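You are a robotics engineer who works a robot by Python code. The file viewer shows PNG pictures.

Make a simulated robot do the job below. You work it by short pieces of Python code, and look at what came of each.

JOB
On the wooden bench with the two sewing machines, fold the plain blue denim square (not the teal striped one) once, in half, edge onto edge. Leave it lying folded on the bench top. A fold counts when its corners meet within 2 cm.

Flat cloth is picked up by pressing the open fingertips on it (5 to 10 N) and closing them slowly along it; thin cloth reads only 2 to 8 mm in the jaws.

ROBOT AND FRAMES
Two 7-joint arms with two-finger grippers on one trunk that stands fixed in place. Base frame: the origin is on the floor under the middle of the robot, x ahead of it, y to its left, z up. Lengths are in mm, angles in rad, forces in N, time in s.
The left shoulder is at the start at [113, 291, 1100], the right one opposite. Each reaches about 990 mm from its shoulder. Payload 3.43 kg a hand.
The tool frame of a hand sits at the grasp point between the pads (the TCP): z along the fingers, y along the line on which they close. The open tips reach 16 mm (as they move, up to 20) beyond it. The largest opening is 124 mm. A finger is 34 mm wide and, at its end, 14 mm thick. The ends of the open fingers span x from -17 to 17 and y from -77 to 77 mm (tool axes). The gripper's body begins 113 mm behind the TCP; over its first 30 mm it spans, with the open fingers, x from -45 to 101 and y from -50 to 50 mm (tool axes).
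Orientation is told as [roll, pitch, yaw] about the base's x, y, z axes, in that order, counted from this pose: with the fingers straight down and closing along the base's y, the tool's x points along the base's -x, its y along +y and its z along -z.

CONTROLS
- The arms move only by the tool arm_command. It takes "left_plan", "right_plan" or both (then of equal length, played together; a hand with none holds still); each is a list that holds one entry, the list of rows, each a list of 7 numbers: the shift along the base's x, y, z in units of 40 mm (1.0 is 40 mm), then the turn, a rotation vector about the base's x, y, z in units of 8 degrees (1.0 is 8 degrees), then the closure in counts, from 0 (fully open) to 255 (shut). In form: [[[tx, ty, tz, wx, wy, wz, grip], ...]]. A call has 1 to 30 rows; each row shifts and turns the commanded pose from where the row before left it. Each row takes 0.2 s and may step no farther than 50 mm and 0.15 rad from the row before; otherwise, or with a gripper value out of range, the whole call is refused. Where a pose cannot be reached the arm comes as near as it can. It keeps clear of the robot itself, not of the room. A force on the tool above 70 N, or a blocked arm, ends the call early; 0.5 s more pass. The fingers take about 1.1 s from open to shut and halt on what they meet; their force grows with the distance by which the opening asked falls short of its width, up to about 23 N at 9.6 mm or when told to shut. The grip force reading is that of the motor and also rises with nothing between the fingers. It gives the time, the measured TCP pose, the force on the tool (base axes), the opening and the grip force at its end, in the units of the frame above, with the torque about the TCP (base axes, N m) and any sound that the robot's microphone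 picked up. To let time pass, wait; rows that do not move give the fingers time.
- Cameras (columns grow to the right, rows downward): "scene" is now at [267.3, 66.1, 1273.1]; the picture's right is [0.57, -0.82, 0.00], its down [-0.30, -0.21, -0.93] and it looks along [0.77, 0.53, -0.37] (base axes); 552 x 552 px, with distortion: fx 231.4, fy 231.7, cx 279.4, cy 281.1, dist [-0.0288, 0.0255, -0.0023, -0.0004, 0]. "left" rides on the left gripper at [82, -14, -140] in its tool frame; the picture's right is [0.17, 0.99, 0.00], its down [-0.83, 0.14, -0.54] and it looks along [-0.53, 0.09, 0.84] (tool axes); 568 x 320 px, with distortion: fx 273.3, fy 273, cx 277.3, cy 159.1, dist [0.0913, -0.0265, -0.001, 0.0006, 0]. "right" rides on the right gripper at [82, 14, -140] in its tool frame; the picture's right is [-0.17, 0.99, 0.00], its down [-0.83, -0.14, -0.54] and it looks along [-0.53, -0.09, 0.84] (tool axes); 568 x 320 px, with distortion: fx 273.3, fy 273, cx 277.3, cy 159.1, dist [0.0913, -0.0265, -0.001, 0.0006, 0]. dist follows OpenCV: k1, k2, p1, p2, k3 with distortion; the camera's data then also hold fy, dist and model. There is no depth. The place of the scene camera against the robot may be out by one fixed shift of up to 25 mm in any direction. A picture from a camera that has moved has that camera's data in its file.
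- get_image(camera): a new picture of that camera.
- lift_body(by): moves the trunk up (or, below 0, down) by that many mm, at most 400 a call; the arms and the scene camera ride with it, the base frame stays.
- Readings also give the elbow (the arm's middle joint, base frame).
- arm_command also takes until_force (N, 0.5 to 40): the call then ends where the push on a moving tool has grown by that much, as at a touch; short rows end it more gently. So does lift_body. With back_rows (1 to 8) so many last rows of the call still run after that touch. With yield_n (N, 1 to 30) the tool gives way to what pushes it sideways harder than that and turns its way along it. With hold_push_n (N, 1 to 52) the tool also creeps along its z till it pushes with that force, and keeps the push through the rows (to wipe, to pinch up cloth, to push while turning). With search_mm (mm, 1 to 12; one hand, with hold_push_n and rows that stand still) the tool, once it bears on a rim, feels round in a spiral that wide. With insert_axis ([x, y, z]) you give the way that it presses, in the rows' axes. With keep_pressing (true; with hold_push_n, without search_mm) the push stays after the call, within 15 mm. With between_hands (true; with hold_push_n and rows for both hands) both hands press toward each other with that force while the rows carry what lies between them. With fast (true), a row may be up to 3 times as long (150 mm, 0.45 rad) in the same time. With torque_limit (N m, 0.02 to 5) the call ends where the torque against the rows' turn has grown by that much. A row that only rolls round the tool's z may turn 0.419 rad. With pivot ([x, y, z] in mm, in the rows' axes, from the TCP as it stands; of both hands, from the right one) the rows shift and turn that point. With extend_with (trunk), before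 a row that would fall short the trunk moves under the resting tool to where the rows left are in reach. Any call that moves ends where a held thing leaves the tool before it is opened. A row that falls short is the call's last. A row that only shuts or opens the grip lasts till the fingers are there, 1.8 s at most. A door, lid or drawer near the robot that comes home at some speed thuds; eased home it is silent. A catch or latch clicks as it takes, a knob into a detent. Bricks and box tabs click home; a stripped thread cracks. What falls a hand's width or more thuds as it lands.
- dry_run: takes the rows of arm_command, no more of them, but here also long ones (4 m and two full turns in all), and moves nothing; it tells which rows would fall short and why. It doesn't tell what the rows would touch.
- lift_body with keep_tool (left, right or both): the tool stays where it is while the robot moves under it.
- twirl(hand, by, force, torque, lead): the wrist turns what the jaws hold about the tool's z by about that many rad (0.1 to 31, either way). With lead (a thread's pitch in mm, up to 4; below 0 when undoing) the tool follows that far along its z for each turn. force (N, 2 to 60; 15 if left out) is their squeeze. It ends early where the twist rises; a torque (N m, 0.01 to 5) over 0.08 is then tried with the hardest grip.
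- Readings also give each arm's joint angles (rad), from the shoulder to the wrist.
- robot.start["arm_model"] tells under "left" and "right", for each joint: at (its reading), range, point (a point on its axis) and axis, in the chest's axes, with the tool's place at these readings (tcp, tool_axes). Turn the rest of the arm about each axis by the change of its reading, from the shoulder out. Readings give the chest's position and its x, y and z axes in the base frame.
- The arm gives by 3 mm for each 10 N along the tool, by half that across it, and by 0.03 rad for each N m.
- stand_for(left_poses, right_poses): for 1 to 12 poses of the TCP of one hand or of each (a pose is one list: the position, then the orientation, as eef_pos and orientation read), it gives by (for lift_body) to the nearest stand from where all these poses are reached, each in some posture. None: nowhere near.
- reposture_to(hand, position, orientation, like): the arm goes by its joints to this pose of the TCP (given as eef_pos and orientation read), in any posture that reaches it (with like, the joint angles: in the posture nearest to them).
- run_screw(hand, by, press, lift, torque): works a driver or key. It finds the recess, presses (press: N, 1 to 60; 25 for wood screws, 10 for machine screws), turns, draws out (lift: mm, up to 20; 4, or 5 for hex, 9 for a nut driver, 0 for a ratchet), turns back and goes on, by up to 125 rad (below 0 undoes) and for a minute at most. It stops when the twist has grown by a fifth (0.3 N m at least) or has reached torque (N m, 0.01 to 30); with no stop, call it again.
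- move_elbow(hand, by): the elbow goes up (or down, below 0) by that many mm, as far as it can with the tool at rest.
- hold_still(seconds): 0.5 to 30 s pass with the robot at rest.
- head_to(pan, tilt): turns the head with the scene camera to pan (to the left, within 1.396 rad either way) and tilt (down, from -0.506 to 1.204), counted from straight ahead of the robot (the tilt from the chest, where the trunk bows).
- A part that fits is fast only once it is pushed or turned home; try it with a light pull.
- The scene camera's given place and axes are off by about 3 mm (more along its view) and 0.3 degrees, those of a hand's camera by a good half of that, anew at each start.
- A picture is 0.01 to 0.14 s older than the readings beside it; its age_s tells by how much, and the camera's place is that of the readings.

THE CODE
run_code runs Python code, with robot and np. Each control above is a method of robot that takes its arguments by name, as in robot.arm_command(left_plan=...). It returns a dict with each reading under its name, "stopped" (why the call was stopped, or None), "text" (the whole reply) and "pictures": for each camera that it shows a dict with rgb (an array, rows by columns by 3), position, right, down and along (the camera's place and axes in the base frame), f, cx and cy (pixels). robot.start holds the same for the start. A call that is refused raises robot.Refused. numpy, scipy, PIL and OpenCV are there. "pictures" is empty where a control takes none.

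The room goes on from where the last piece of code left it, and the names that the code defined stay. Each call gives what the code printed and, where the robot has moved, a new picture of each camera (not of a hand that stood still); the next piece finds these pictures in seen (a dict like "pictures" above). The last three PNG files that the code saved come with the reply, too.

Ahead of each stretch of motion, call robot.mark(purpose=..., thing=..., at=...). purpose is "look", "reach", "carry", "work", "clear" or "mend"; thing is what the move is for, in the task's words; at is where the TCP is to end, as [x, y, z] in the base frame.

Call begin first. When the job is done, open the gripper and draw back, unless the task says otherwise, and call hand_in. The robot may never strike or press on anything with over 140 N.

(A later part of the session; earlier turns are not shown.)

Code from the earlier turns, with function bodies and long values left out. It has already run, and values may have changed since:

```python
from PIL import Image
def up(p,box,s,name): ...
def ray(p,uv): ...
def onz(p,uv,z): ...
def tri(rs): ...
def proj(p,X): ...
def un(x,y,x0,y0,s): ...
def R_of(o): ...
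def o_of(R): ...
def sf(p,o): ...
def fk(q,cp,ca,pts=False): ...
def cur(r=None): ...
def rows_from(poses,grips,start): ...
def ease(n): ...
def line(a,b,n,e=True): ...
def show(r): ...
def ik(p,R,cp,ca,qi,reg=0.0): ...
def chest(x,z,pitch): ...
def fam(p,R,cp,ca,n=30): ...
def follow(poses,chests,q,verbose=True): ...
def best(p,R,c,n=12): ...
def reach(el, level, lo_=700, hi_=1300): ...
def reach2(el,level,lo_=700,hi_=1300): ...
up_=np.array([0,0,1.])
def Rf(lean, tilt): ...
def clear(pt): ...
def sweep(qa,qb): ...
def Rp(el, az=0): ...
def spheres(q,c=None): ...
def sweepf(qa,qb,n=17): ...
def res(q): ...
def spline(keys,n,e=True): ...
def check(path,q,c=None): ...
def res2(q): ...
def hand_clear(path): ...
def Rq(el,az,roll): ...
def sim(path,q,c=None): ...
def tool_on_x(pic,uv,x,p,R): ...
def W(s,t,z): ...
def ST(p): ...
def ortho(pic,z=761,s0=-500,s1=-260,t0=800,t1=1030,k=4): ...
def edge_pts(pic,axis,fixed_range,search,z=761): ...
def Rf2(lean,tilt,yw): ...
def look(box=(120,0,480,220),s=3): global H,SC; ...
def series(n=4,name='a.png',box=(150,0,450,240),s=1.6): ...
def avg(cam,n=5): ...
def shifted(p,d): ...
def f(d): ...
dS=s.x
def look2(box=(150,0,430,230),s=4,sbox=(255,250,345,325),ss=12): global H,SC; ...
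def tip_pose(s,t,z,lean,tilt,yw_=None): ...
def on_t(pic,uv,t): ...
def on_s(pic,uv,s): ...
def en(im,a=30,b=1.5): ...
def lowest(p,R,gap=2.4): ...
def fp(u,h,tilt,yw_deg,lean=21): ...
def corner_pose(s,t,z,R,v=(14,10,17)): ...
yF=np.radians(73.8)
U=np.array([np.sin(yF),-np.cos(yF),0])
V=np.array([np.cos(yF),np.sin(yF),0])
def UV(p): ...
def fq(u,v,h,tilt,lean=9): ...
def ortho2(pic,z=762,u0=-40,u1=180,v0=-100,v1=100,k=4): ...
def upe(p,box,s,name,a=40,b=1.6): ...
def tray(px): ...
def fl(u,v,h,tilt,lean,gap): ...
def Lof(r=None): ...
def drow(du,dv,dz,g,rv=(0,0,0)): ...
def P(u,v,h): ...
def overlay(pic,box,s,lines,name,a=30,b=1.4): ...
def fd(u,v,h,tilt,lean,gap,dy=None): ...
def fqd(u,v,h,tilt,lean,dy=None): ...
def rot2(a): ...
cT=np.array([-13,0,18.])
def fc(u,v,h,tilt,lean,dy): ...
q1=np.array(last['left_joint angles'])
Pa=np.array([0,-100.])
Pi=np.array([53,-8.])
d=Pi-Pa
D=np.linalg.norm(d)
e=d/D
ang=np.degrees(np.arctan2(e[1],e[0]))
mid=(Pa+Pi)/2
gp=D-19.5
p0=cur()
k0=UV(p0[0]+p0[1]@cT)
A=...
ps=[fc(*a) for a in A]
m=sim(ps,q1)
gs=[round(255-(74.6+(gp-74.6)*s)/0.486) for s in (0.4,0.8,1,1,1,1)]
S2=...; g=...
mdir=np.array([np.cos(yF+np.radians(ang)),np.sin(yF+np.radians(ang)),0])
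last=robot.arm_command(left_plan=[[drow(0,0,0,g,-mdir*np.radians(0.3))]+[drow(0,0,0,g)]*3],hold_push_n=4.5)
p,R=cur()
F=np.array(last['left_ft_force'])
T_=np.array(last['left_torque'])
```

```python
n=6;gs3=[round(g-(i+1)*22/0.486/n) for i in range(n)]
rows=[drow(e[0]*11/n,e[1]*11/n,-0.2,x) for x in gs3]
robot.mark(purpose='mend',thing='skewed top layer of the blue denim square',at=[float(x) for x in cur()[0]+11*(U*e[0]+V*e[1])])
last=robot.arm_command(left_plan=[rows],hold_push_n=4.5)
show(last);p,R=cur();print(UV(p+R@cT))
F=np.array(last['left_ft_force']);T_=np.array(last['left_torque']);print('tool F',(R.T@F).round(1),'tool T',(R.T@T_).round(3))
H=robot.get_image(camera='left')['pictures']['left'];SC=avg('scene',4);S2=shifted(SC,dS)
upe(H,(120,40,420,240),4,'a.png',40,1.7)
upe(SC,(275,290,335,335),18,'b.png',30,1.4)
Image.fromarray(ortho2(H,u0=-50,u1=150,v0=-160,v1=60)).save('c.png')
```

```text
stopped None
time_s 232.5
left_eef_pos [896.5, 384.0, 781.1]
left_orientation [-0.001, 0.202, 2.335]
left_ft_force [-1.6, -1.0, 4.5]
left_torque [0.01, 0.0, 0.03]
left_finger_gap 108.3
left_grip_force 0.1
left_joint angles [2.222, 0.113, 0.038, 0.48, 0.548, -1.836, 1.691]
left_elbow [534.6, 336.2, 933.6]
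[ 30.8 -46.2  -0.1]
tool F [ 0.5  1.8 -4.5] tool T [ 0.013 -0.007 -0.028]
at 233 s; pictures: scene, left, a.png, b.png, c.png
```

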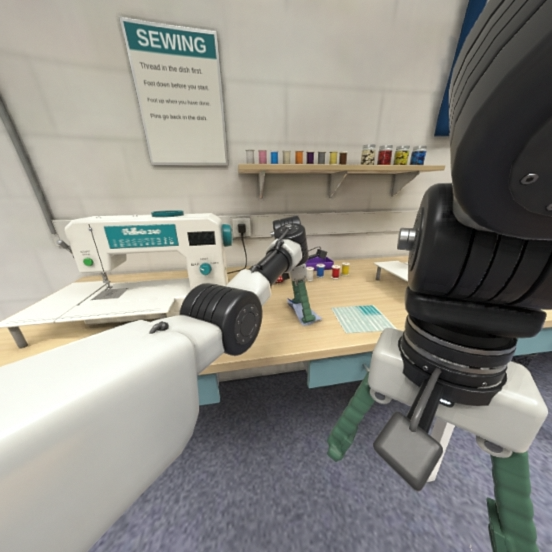

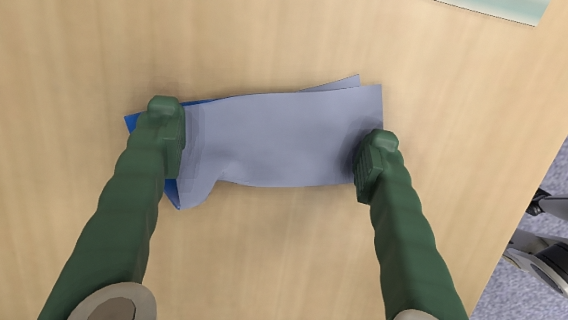

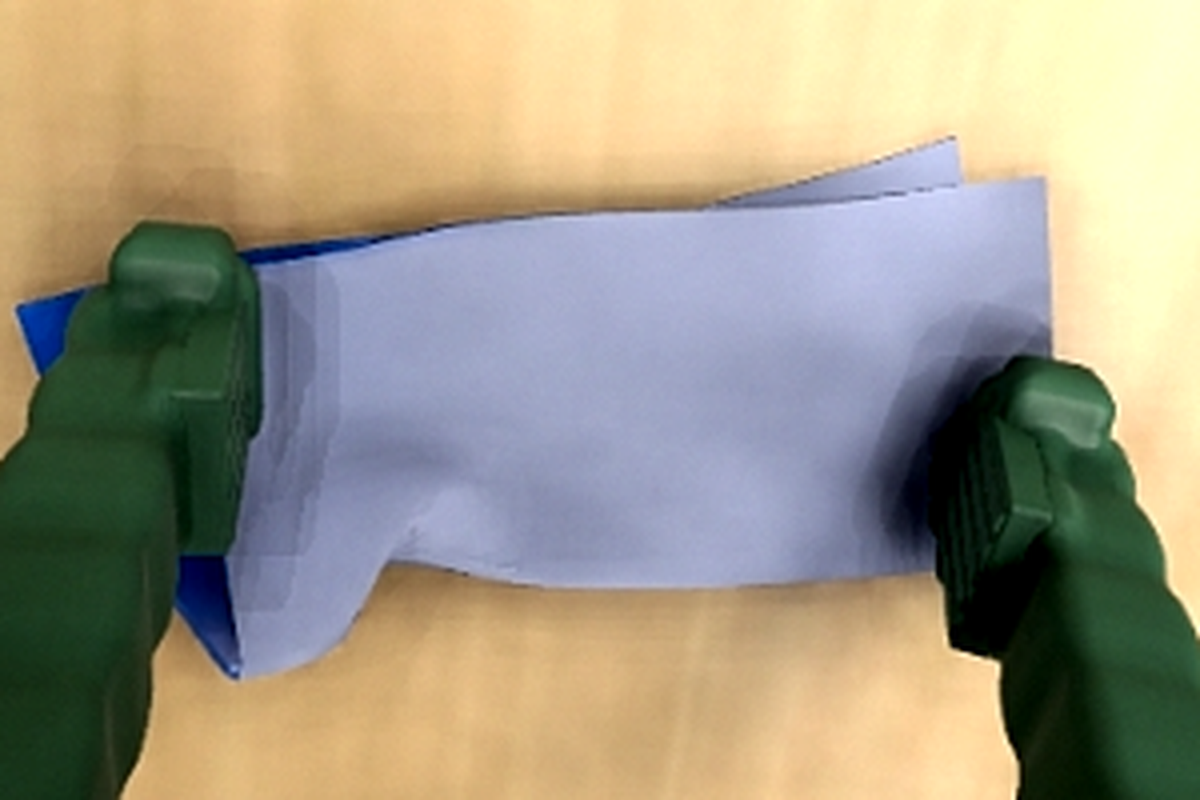

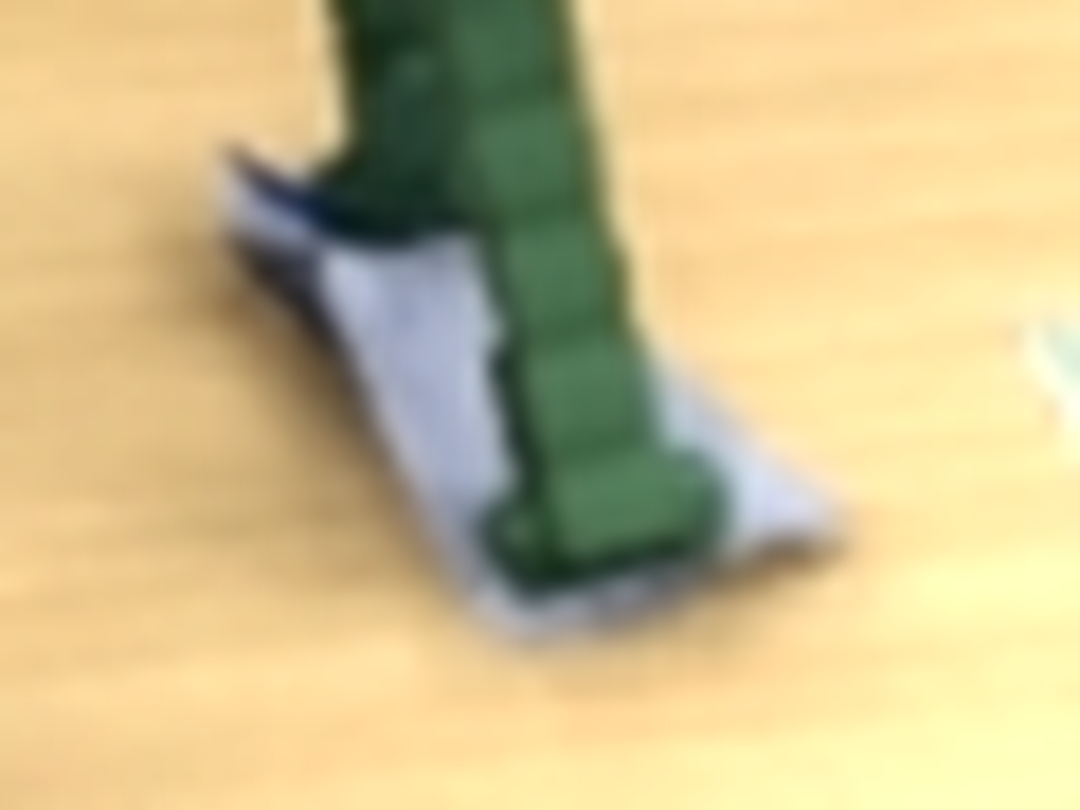

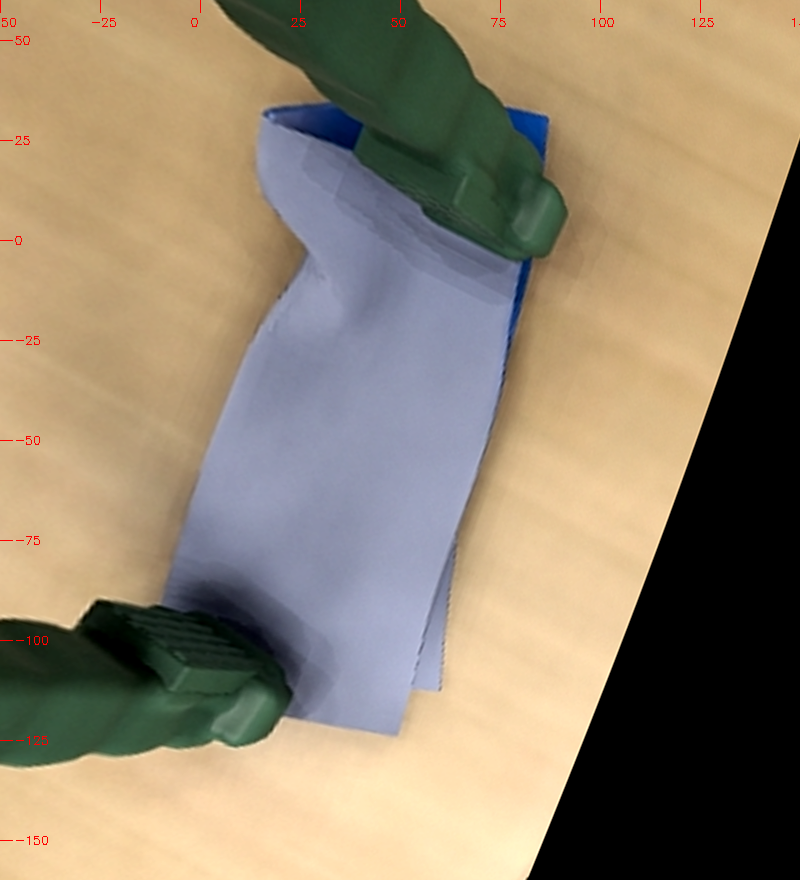

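```python
q1=np.array(last['left_joint angles']);c1=(last['chest position'],last['chest axes'])
p0=cur();k0=UV(p0[0]+p0[1]@cT)
A=[(k0[0],k0[1],5,0,-12,ang),(k0[0],k0[1],14,0,-12,ang),(k0[0]-1,k0[1],27,0,-12,ang+1),(k0[0]-4,k0[1],41,0,-12,ang+4),(k0[0]-8,k0[1]+1,52,0,-11.8,ang+8),(k0[0]-11,k0[1]+2,58,0,-11.5,ang+11)]
ps=[fc(*a) for a in A];check(ps,q1);m=sim(ps,q1)
if m[1].min()>20 and m[2]<0.005 and m[3]>0.02:
    robot.mark(purpose='clear',thing='blue denim square',at=[float(x) for x in ps[-1][0]])
    last=robot.arm_command(left_plan=rows_from(ps,[gs3[-1]]*3+[15,0,0],(p0[0]-up_*2,p0[1])))
    show(last);p,R=cur();print(UV(p+R@cT))
    H=avg('left',6);SC=avg('scene',12);S2=shifted(SC,dS)
    upe(H,(160,10,420,190),4,'a.png',40,1.7)
    upe(SC,(275,290,335,335),18,'b.png',30,1.4)
    Image.fromarray(ortho2(H,u0=-50,u1=150,v0=-160,v1=60)).save('c.png')
```

```text
[896. 384. 786.] [ 2.22  0.12  0.03  0.5   0.56 -1.86  1.68] 0.0 [537. 337. 933.] [ 95. 236.  91.]
[896. 384. 795.] [ 2.24  0.12  0.03  0.49  0.55 -1.86  1.69] 0.0 [538. 337. 940.] [ 95. 238. 100.]
[896. 385. 808.] [ 2.26  0.12  0.02  0.49  0.56 -1.87  1.71] 0.0 [538. 338. 948.] [ 94. 241. 113.]
[893. 386. 822.] [ 2.27  0.12 -0.02  0.5   0.59 -1.9   1.73] 0.0 [538. 338. 951.] [ 93. 242. 127.]
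[890. 388. 833.] [ 2.27  0.13 -0.06  0.53  0.63 -1.93  1.77] 0.0 [538. 340. 953.] [ 91. 242. 139.]
[888. 390. 839.] [ 2.28  0.14 -0.09  0.53  0.66 -1.95  1.8 ] 0.0 [537. 340. 955.] [ 91. 242. 145.]
stopped None
time_s 234.3
left_eef_pos [889.5, 390.0, 838.1]
left_orientation [-0.006, 0.207, 2.525]
left_ft_force [-0.3, 0.1, 0.2]
left_torque [-0.01, 0.0, -0.03]
left_finger_gap 124.1
left_grip_force 0.2
left_joint angles [2.278, 0.133, -0.082, 0.529, 0.67, -1.939, 1.789]
left_elbow [541.2, 337.2, 952.9]
[ 21.8 -43.9  56.8]
at 234 s; pictures: scene, left, a.png, b.png, c.png
```

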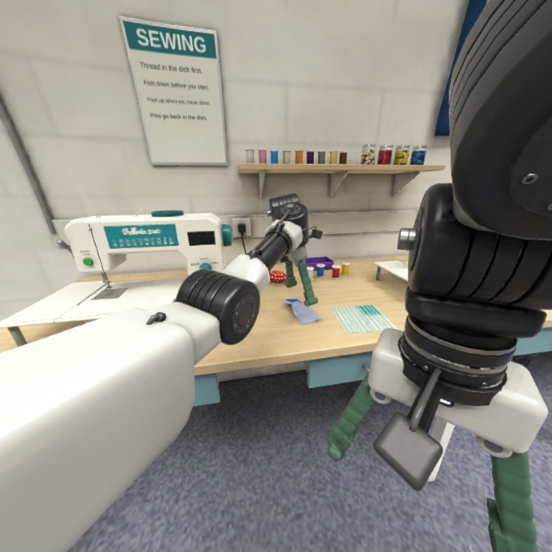

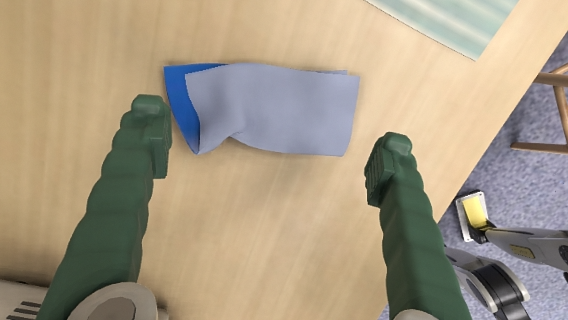

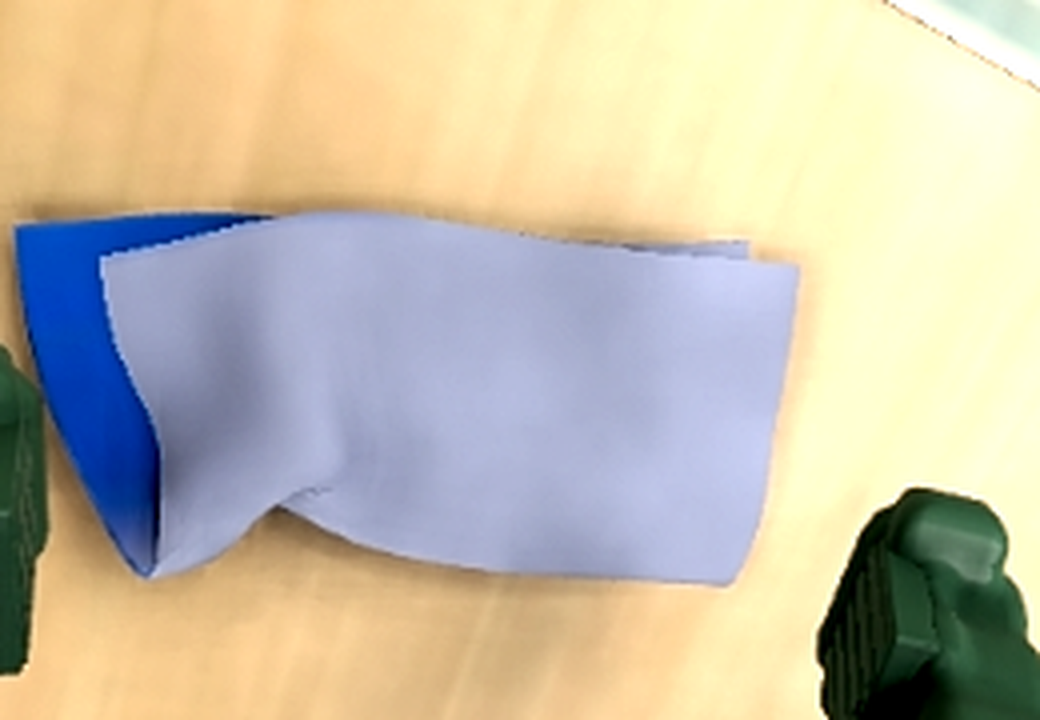

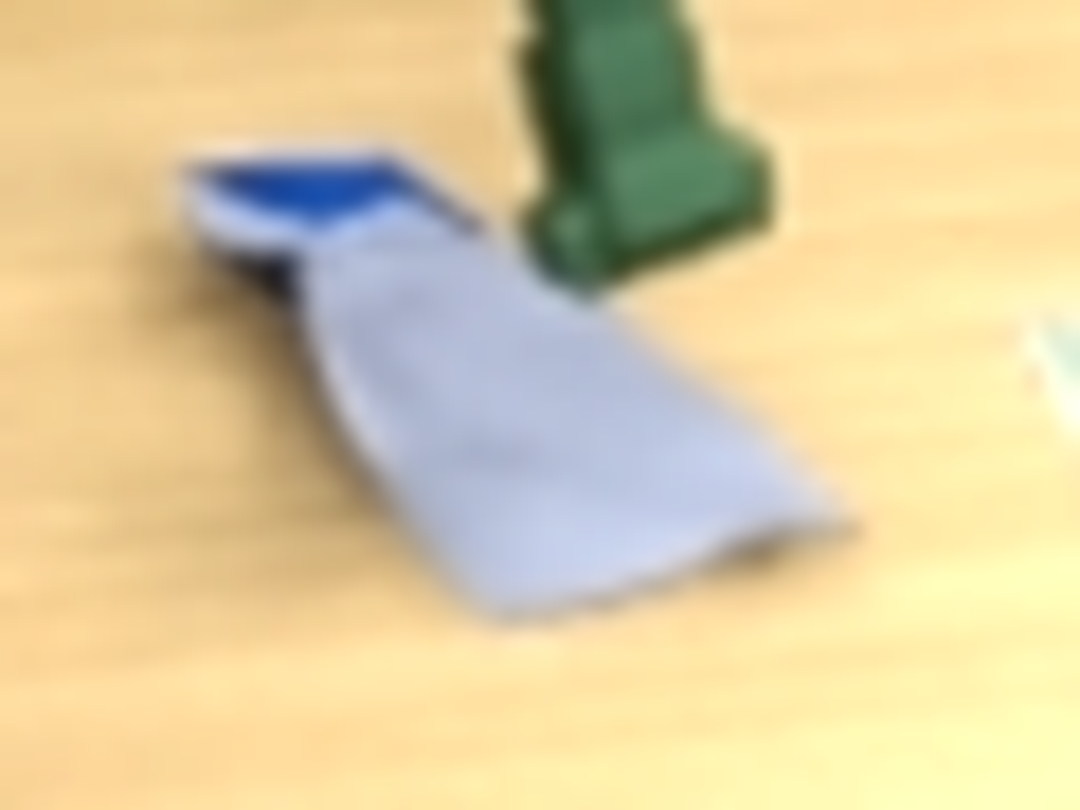

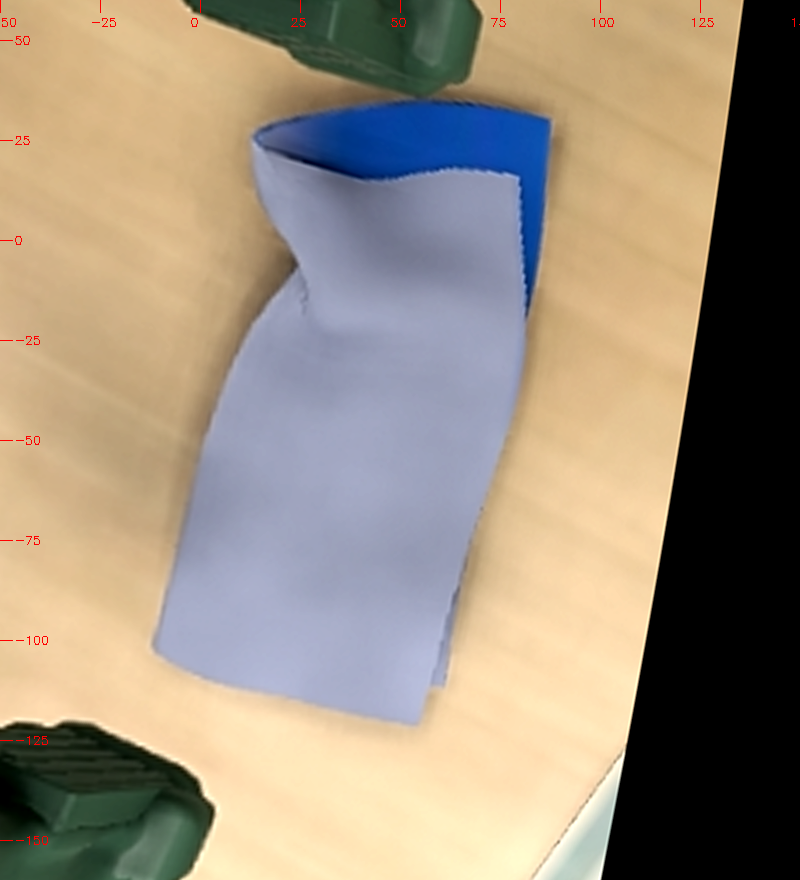

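```python
H=avg('left',30);SC=avg('scene',40);S2=shifted(SC,dS)
print(UV(np.array(H['position'])))
Ls=[]
for nm,px,col in [('F',(197,153.5),(255,0,0)),('kink',(229,136),(0,170,0)),('fold mid',(270,151),(0,0,0)),('flap L',(185,74),(255,0,255)),('base L',(163.7,66),(255,255,0)),('flap R',(359.5,76),(255,0,0)),('base R',(347,69.7),(0,170,0)),('fold R',(343,156),(0,0,0))]:
    pts=[tuple(int(k) for k in UV(onz(H,px,761+h)).round()) for h in (2,10,18,26,34)]
    print(nm,pts);Ls.append((pts,col,3))
overlay(S2,(280,292,326,328),24,Ls,'b.png',30,1.5)
upe(H,(155,55,265,165),9,'a.png',50,2.0)
```

```text
[ 83.6 -52.3 232.2]
F [(14, 25, 2), (16, 22, 10), (19, 19, 18), (21, 17, 26), (23, 14, 34)]
kink [(24, -6, 2), (26, -8, 10), (29, -10, 18), (31, -11, 26), (33, -13, 34)]
fold mid [(5, -39, 2), (7, -39, 10), (10, -40, 18), (13, -40, 26), (16, -41, 34)]
flap L [(80, 15, 2), (80, 13, 10), (80, 11, 18), (80, 8, 26), (80, 6, 34)]
base L [(88, 30, 2), (87, 27, 10), (87, 24, 18), (87, 21, 26), (87, 18, 34)]
flap R [(54, -121, 2), (56, -119, 10), (56, -116, 18), (58, -114, 26), (58, -112, 34)]
base R [(61, -112, 2), (62, -110, 10), (63, -107, 18), (63, -105, 26), (64, -103, 34)]
fold R [(-12, -103, 2), (-8, -101, 10), (-5, -99, 18), (-2, -98, 26), (1, -96, 34)]
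at 234 s; pictures: b.png, a.png
```

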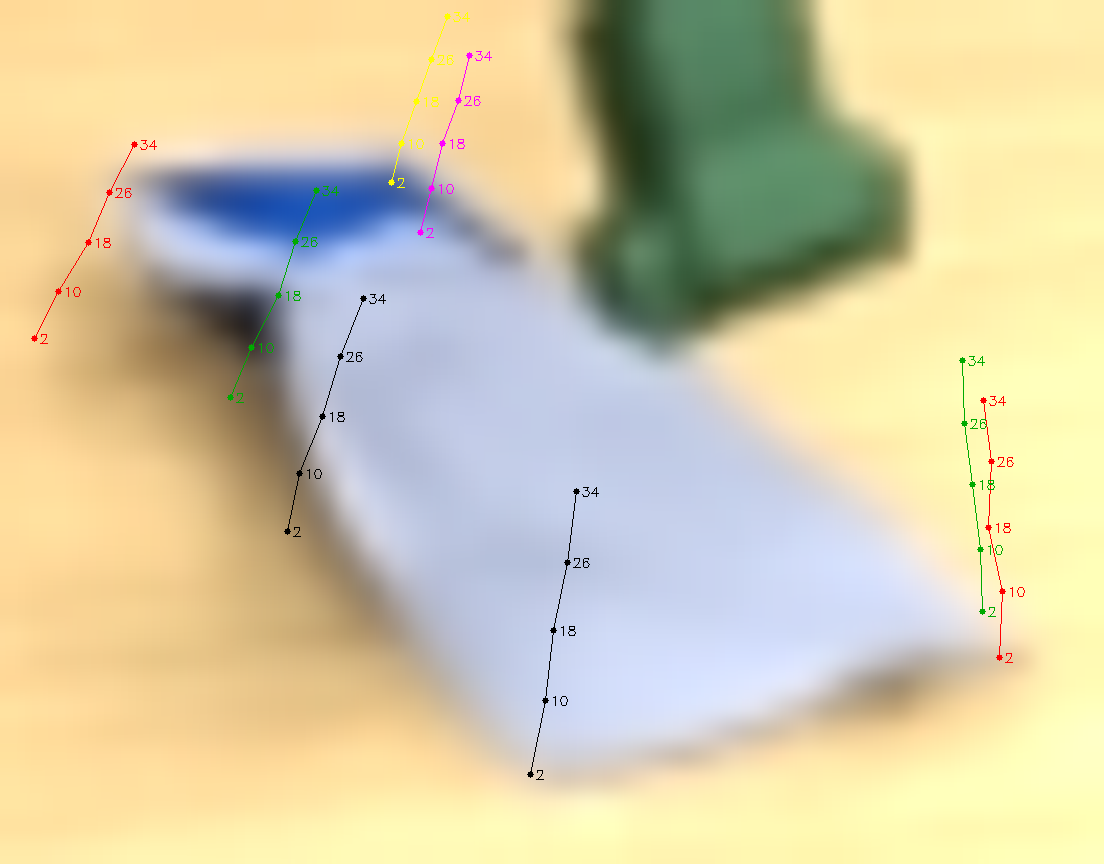

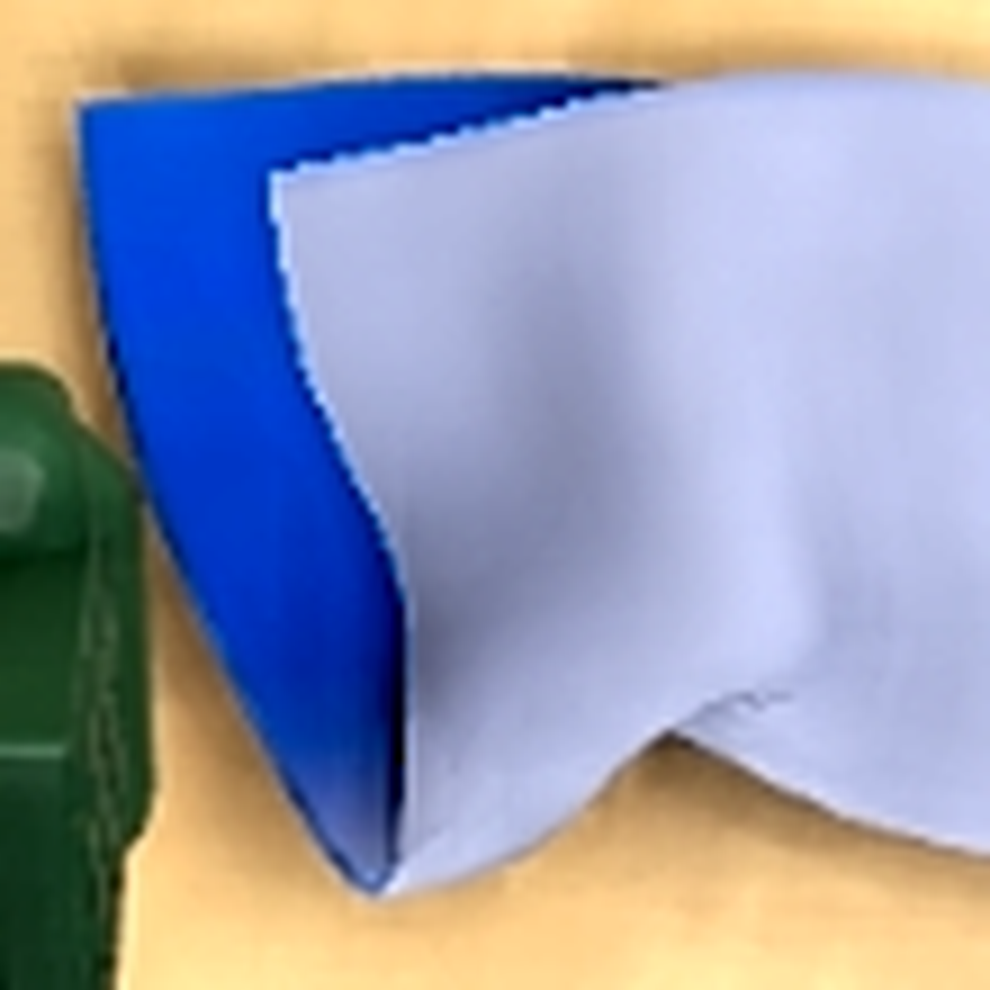

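```python
Hq=H;Sq=SC
last=robot.hold_still(seconds=15)
H=avg('left',20);SC=avg('scene',30);S2=shifted(SC,dS)
a=Image.fromarray(en(Hq['rgb'],50,1.8)).crop((155,50,370,170)).resize((1075,600),Image.LANCZOS)
b=Image.fromarray(en(H['rgb'],50,1.8)).crop((155,50,370,170)).resize((1075,600),Image.LANCZOS)
Image.fromarray(np.vstack([np.array(a),np.array(b)])).save('a.png')
print(np.array(Hq['position'])-np.array(H['position']))
a=Image.fromarray(en(Sq['rgb'],30,1.4)).crop((280,292,326,328)).resize((644,504),Image.BICUBIC)
b=Image.fromarray(en(SC['rgb'],30,1.4)).crop((280,292,326,328)).resize((644,504),Image.BICUBIC)
Image.fromarray(np.hstack([np.array(a),np.array(b)])).save('b.png')
```

```text
[-0.2  0.  -0.2]
at 249 s; pictures: scene, a.png, b.png
```

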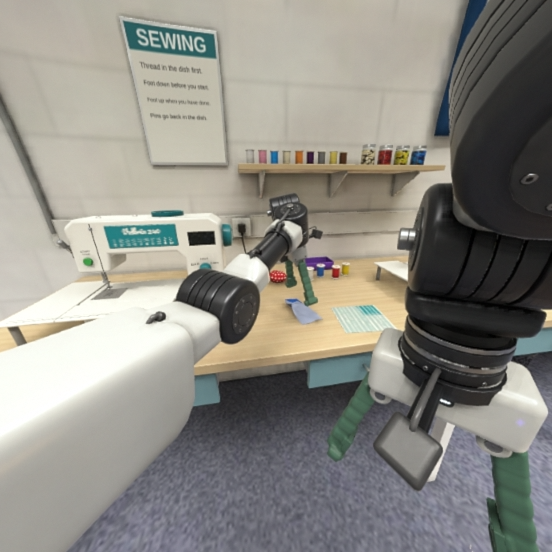

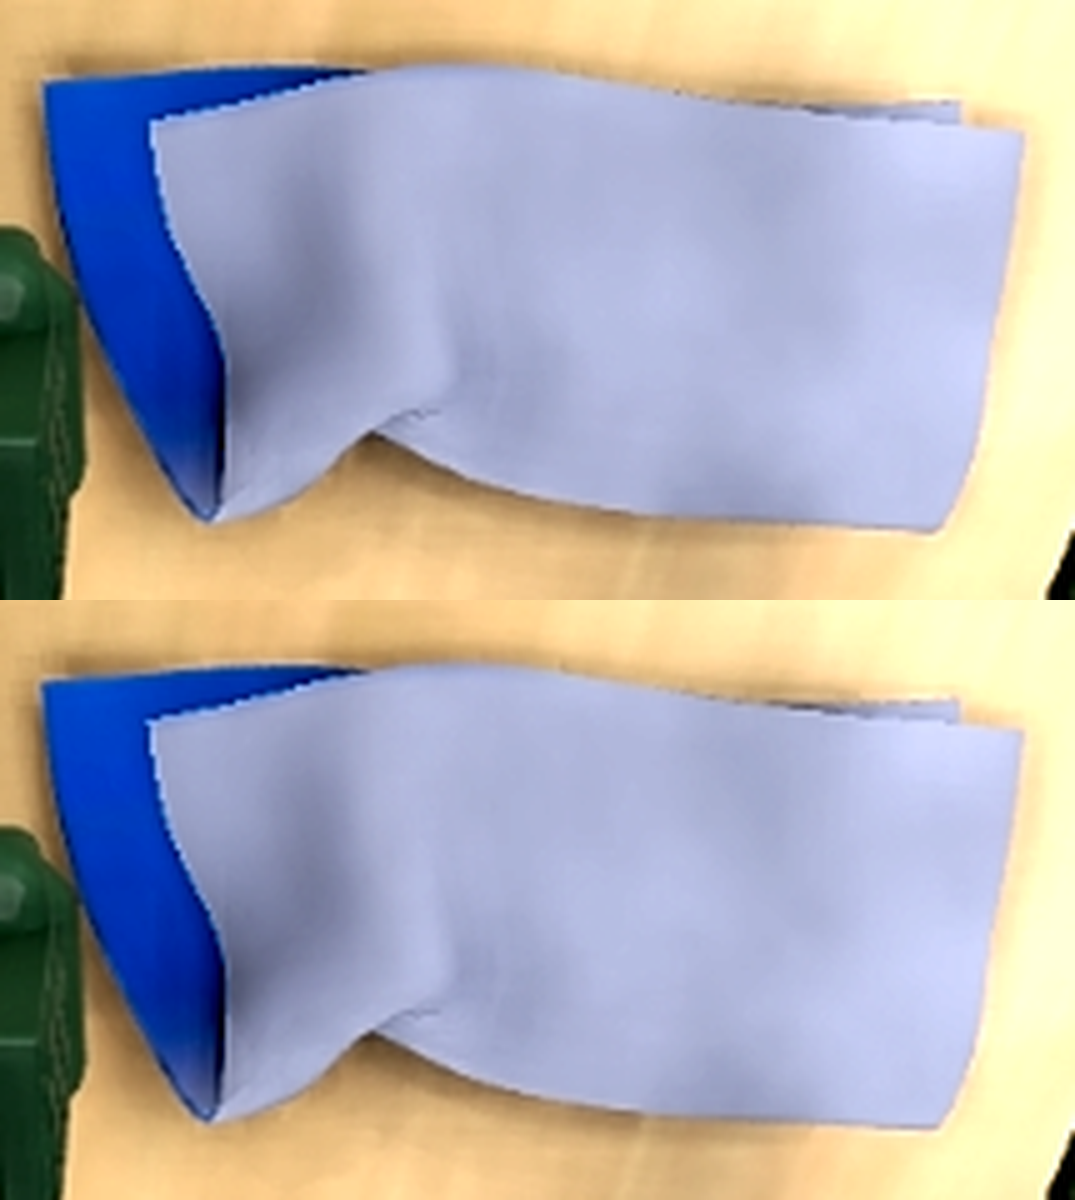

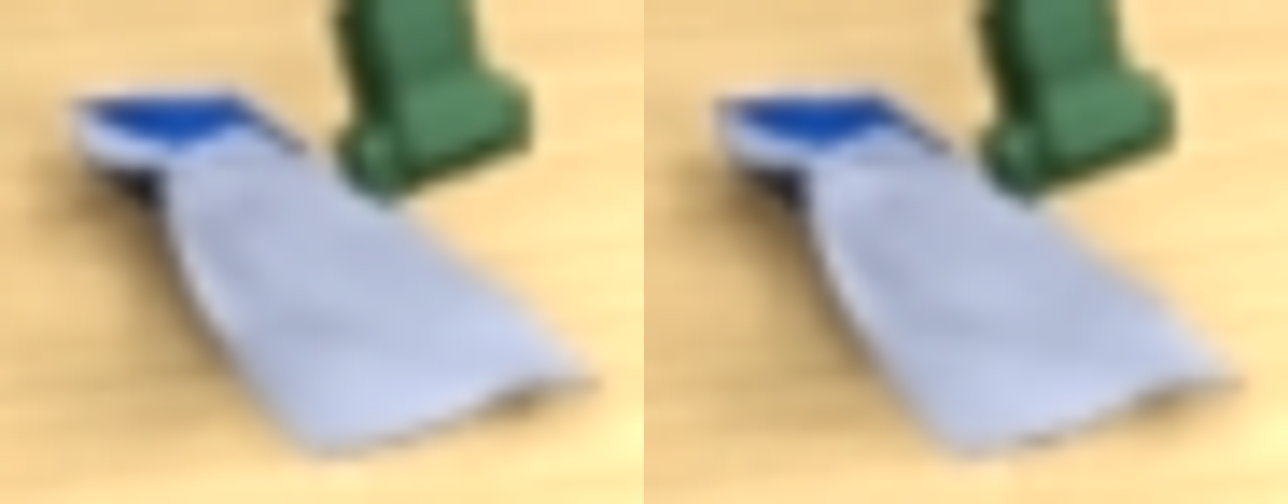

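```python
import inspect
from PIL import Image
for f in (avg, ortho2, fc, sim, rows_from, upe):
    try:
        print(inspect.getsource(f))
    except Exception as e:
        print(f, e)
pl = robot.get_image(camera='left')
print(type(pl), pl.keys())
```

```text
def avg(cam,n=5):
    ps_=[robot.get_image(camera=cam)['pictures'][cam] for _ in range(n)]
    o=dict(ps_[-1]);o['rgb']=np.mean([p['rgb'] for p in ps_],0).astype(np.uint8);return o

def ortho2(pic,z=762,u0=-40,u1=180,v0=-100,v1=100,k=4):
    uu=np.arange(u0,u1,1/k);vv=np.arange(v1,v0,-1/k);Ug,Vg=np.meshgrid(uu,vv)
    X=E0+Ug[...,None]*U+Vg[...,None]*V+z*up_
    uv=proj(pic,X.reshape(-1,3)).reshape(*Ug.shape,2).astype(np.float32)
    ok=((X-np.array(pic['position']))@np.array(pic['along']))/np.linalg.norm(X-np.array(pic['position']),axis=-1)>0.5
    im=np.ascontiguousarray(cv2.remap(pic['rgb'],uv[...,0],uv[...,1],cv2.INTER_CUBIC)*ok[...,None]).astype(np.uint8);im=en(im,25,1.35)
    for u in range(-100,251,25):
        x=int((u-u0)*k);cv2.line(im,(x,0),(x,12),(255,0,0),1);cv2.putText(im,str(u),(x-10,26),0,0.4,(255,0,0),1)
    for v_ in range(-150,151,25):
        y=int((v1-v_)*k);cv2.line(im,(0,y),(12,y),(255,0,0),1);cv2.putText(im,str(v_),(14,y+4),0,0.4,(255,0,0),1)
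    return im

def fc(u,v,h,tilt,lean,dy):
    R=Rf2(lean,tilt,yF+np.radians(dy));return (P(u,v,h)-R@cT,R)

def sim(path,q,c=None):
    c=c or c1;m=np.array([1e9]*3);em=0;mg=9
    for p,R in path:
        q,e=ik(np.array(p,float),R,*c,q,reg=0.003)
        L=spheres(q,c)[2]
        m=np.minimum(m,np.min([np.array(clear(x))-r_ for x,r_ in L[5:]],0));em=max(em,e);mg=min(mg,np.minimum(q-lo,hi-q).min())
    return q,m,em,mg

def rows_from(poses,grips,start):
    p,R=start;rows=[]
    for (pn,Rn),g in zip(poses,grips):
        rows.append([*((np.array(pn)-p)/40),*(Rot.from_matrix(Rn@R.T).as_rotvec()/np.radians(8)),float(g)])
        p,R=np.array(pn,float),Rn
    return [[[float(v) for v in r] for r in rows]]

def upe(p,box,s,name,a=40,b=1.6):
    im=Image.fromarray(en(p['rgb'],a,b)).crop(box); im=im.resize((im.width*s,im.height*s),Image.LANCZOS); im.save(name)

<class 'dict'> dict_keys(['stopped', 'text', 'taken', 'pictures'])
at 249 s; pictures: none, as the robot has not moved
```

```python
L=avg('left',6); S=avg('scene',8)
upe(L,(0,0,568,320),2,'/tmp/a.png')
Image.fromarray(ortho2(L,762,-60,160,-160,80,4)).save('/tmp/b.png')
uv=proj(S,np.array([P(40,-40,0)]))[0];print(uv)
x,y=int(uv[0]),int(uv[1])
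upe(S,(x-70,y-50,x+70,y+50),7,'/tmp/c.png')
```

```text
[298.28920189 308.22609815]
at 249 s; pictures: a.png, b.png, c.png
```

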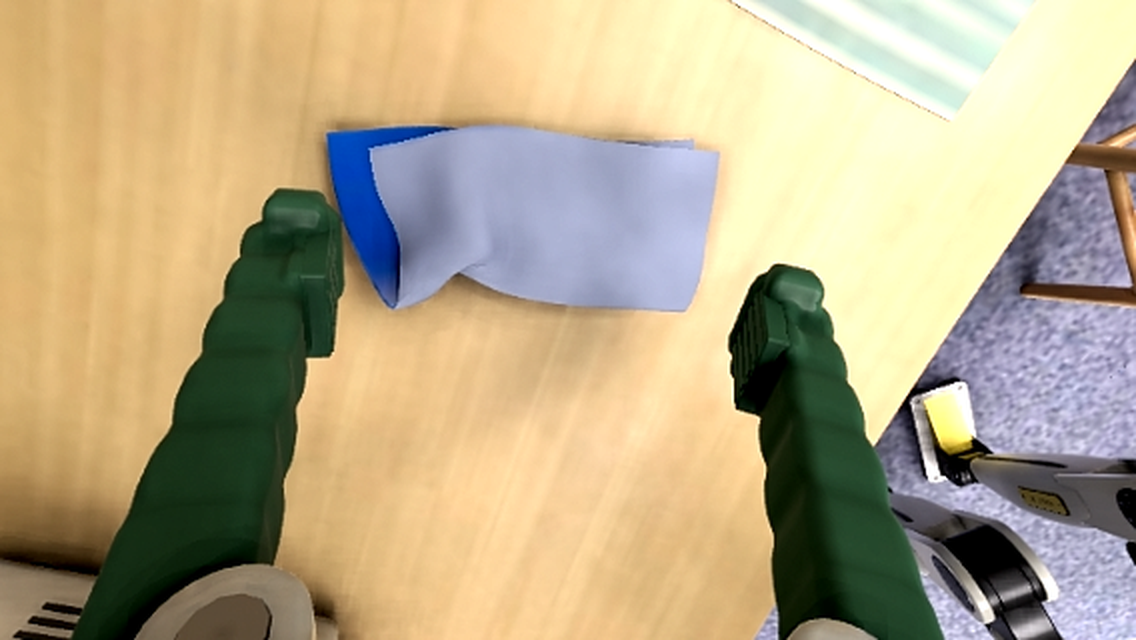

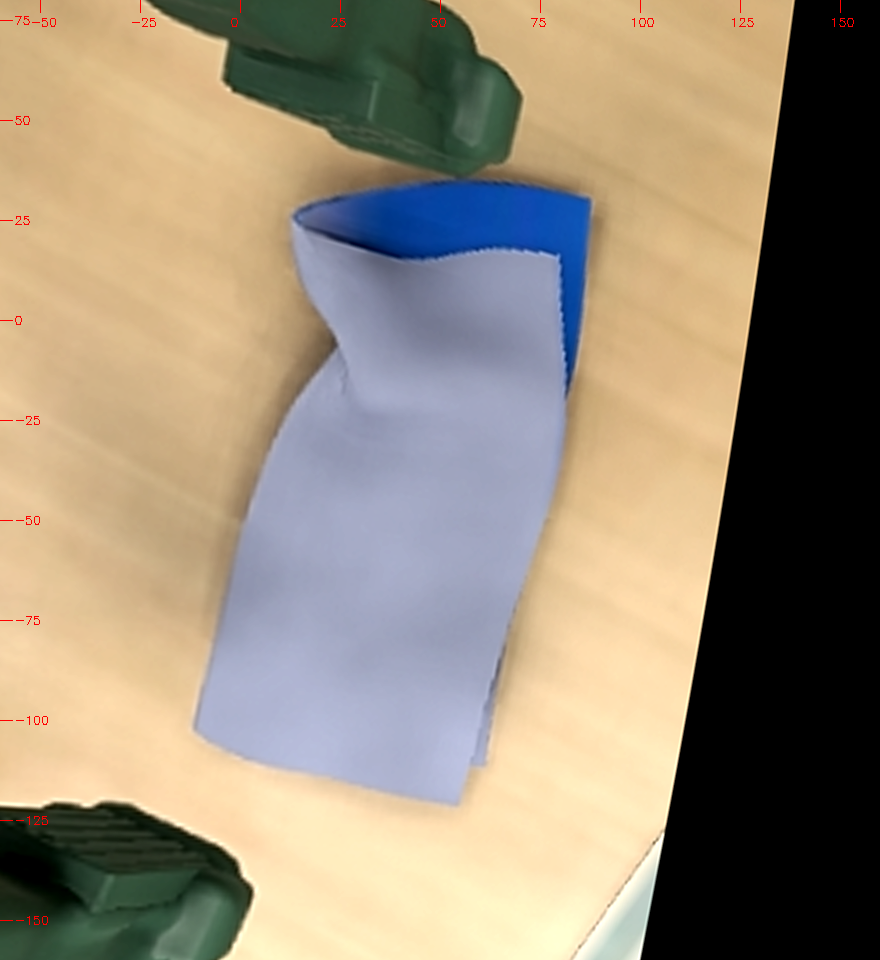

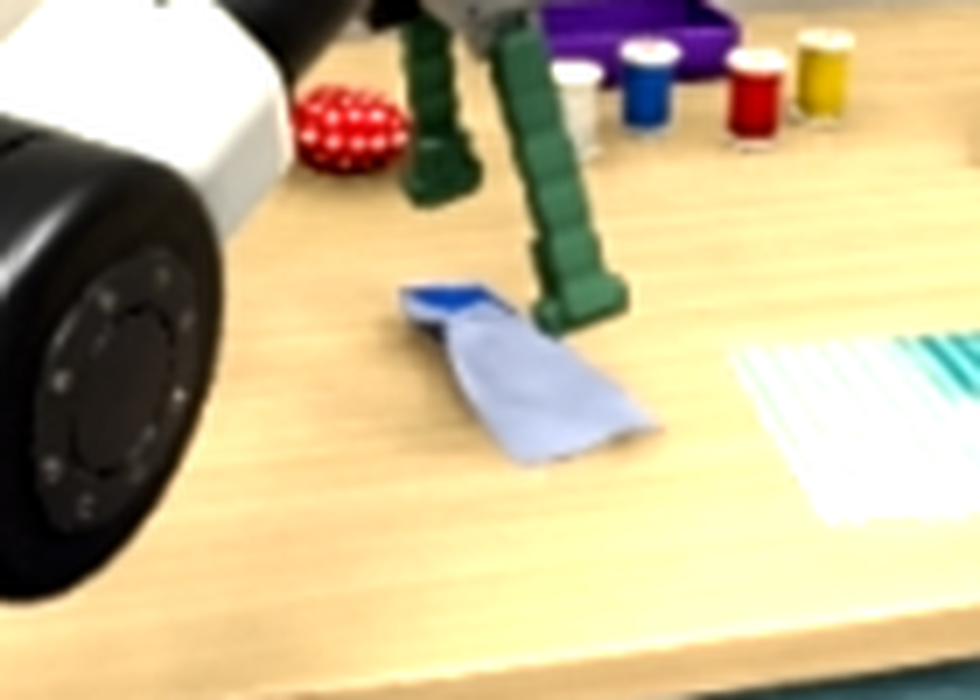

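```python
L=avg('left',12)
im=Image.fromarray(L['rgb']).crop((295,55,375,105)).resize((1120,700),Image.BICUBIC); im.save('/tmp/a.png')
im=Image.fromarray(L['rgb']).crop((155,50,275,165)).resize((960,920),Image.BICUBIC); im.save('/tmp/b.png')
print('cam uvh',UV(np.array(L['position'])), L['position'])
print(L['rgb'][66:78,340].tolist())
print(L['rgb'][66:78,330].tolist())
print(L['rgb'][66:78,320].tolist())
S=avg('scene',16)
im=Image.fromarray(S['rgb']).crop((275,290,335,332)).resize((1080,756),Image.BICUBIC); im.save('/tmp/c.png')
```

```text
cam uvh [ 83.8 -52.3 232.4] [939.4 370.  993.4]
[[218, 193, 159], [210, 186, 153], [209, 187, 158], [204, 188, 172], [166, 161, 164], [157, 159, 175], [153, 157, 178], [147, 152, 174], [166, 170, 193], [169, 174, 196], [169, 173, 196], [168, 172, 195]]
[[201, 179, 147], [196, 174, 143], [192, 172, 142], [188, 171, 150], [159, 150, 144], [144, 142, 153], [139, 142, 161], [147, 151, 172], [163, 167, 189], [161, 166, 187], [160, 165, 186], [161, 165, 187]]
[[184, 162, 132], [177, 156, 126], [171, 151, 123], [170, 153, 131], [145, 134, 126], [120, 116, 123], [117, 118, 134], [151, 155, 174], [149, 153, 173], [148, 152, 172], [149, 153, 173], [149, 153, 173]]
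at 249 s; pictures: a.png, b.png, c.png
```

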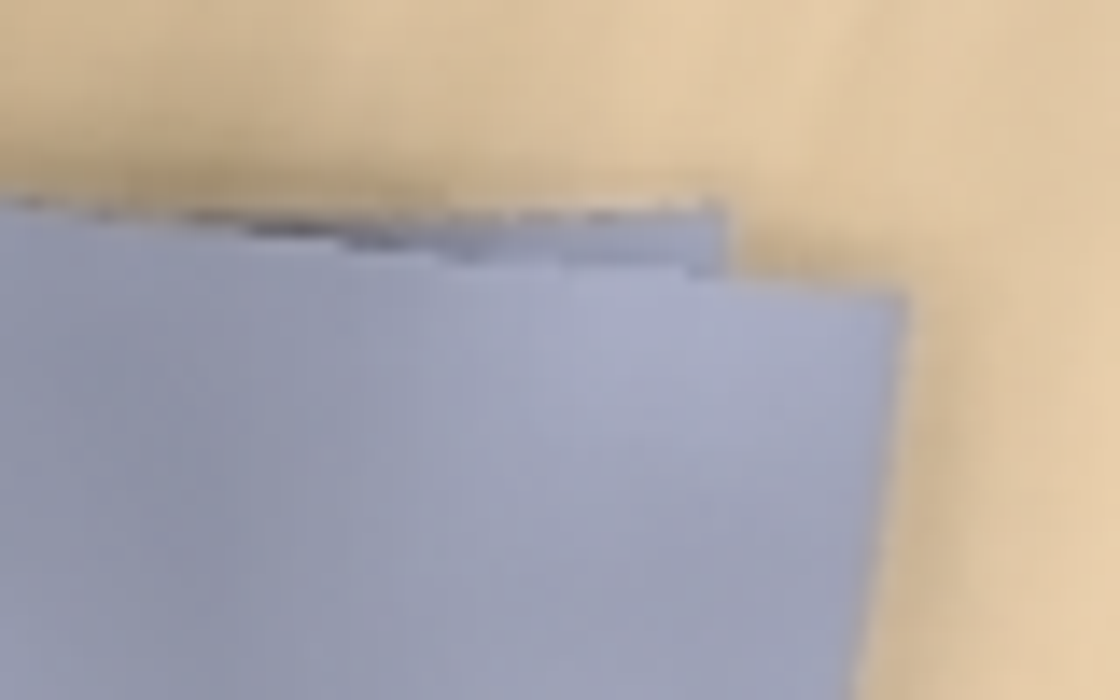

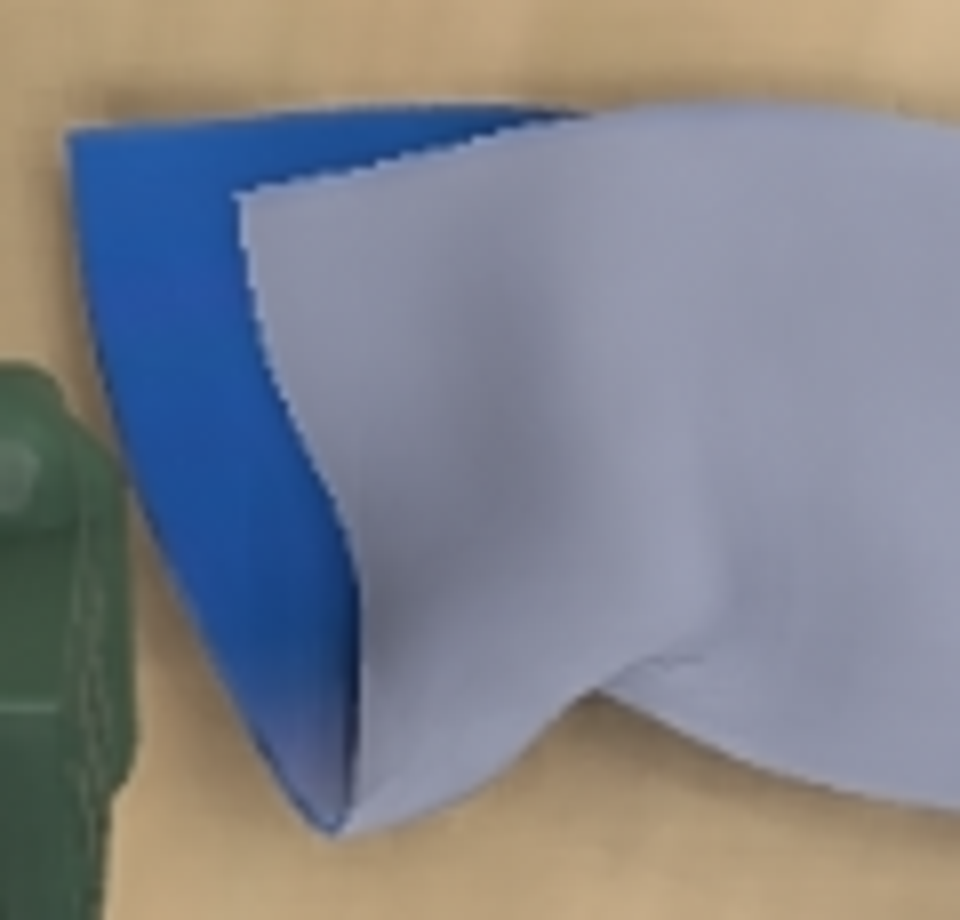

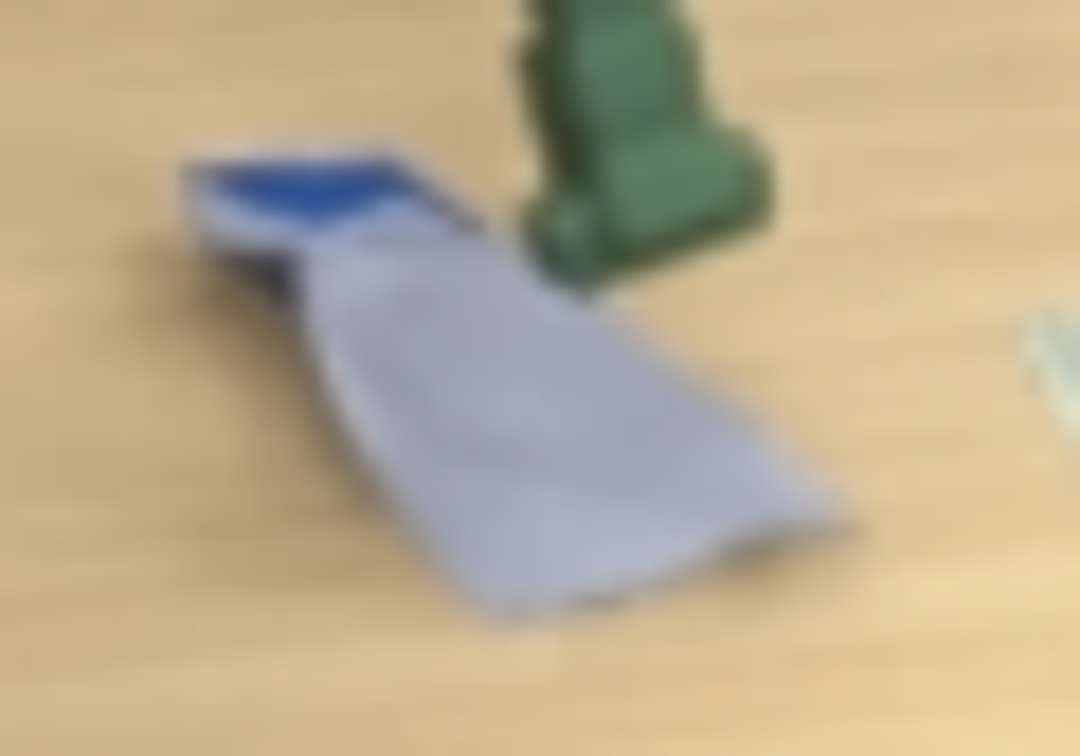

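```python
names=[]
for k,v in list(globals().items()):
    if isinstance(v,dict) and 'rgb' in v:
        names.append((k,v['rgb'].shape,np.round(v['position']).tolist()))
    elif isinstance(v,dict) and ('left' in v and isinstance(v['left'],dict) and 'rgb' in v['left']):
        names.append((k+"['left']",v['left']['rgb'].shape,np.round(v['left']['position']).tolist()))
for n in names: print(n)
import os,glob
print(sorted(glob.glob('/tmp/*.png')+glob.glob('*.png'),key=os.path.getmtime))
```

```text
("seen['left']", (320, 568, 3), [939.0, 370.0, 993.0])
('S', (552, 552, 3), [319.0, 66.0, 1118.0])
('B', (320, 568, 3), [388.0, 580.0, 920.0])
('H0', (320, 568, 3), [849.0, 351.0, 929.0])
('SC0', (552, 552, 3), [319.0, 66.0, 1119.0])
('H1', (320, 568, 3), [895.0, 345.0, 950.0])
('H2', (320, 568, 3), [868.0, 270.0, 882.0])
('H3', (320, 568, 3), [832.0, 293.0, 909.0])
('H4', (320, 568, 3), [838.0, 300.0, 886.0])
('H', (320, 568, 3), [939.0, 370.0, 993.0])
('SC', (552, 552, 3), [319.0, 66.0, 1118.0])
('H5', (320, 568, 3), [839.0, 303.0, 887.0])
('SC5', (552, 552, 3), [318.0, 66.0, 1119.0])
('H6', (320, 568, 3), [836.0, 305.0, 950.0])
('SC6', (552, 552, 3), [319.0, 66.0, 1119.0])
('H7', (320, 568, 3), [838.0, 314.0, 966.0])
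('SC7', (552, 552, 3), [319.0, 66.0, 1118.0])
('SCc', (552, 552, 3), [310.0, 66.0, 1132.0])
('H8', (320, 568, 3), [856.0, 346.0, 892.0])
('H9', (320, 568, 3), [858.0, 342.0, 905.0])
('SC9', (552, 552, 3), [319.0, 66.0, 1119.0])
('H10', (320, 568, 3), [826.0, 355.0, 1029.0])
('SC10', (552, 552, 3), [319.0, 66.0, 1119.0])
('R_', (320, 568, 3), [427.0, 61.0, 990.0])
('H11', (320, 568, 3), [866.0, 280.0, 946.0])
('SC11', (552, 552, 3), [319.0, 66.0, 1119.0])
('H12', (320, 568, 3), [916.0, 291.0, 875.0])
('SC12', (552, 552, 3), [319.0, 66.0, 1118.0])
('H13', (320, 568, 3), [898.0, 268.0, 921.0])
('SC13', (552, 552, 3), [319.0, 66.0, 1118.0])
('H14', (320, 568, 3), [848.0, 356.0, 877.0])
('SC14', (552, 552, 3), [318.0, 65.0, 1118.0])
('H15', (320, 568, 3), [833.0, 356.0, 890.0])
('SC15', (552, 552, 3), [318.0, 66.0, 1118.0])
('H16', (320, 568, 3), [860.0, 339.0, 917.0])
('SC16', (552, 552, 3), [319.0, 66.0, 1118.0])
('H17', (320, 568, 3), [868.0, 334.0, 906.0])
('SC17', (552, 552, 3), [319.0, 66.0, 1118.0])
('S2', (552, 552, 3), [310.0, 66.0, 1132.0])
('Ha', (320, 568, 3), [944.0, 408.0, 938.0])
('Hp', (320, 568, 3), [803.0, 296.0, 917.0])
('Hb', (320, 568, 3), [949.0, 362.0, 936.0])
('Hq', (320, 568, 3), [939.0, 370.0, 993.0])
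('Sq', (552, 552, 3), [319.0, 66.0, 1118.0])
('L', (320, 568, 3), [939.0, 370.0, 993.0])
['c.png', 'a.png', 'b.png', '/tmp/a.png', '/tmp/b.png', '/tmp/c.png']
at 249 s; pictures: none, as the robot has not moved
```

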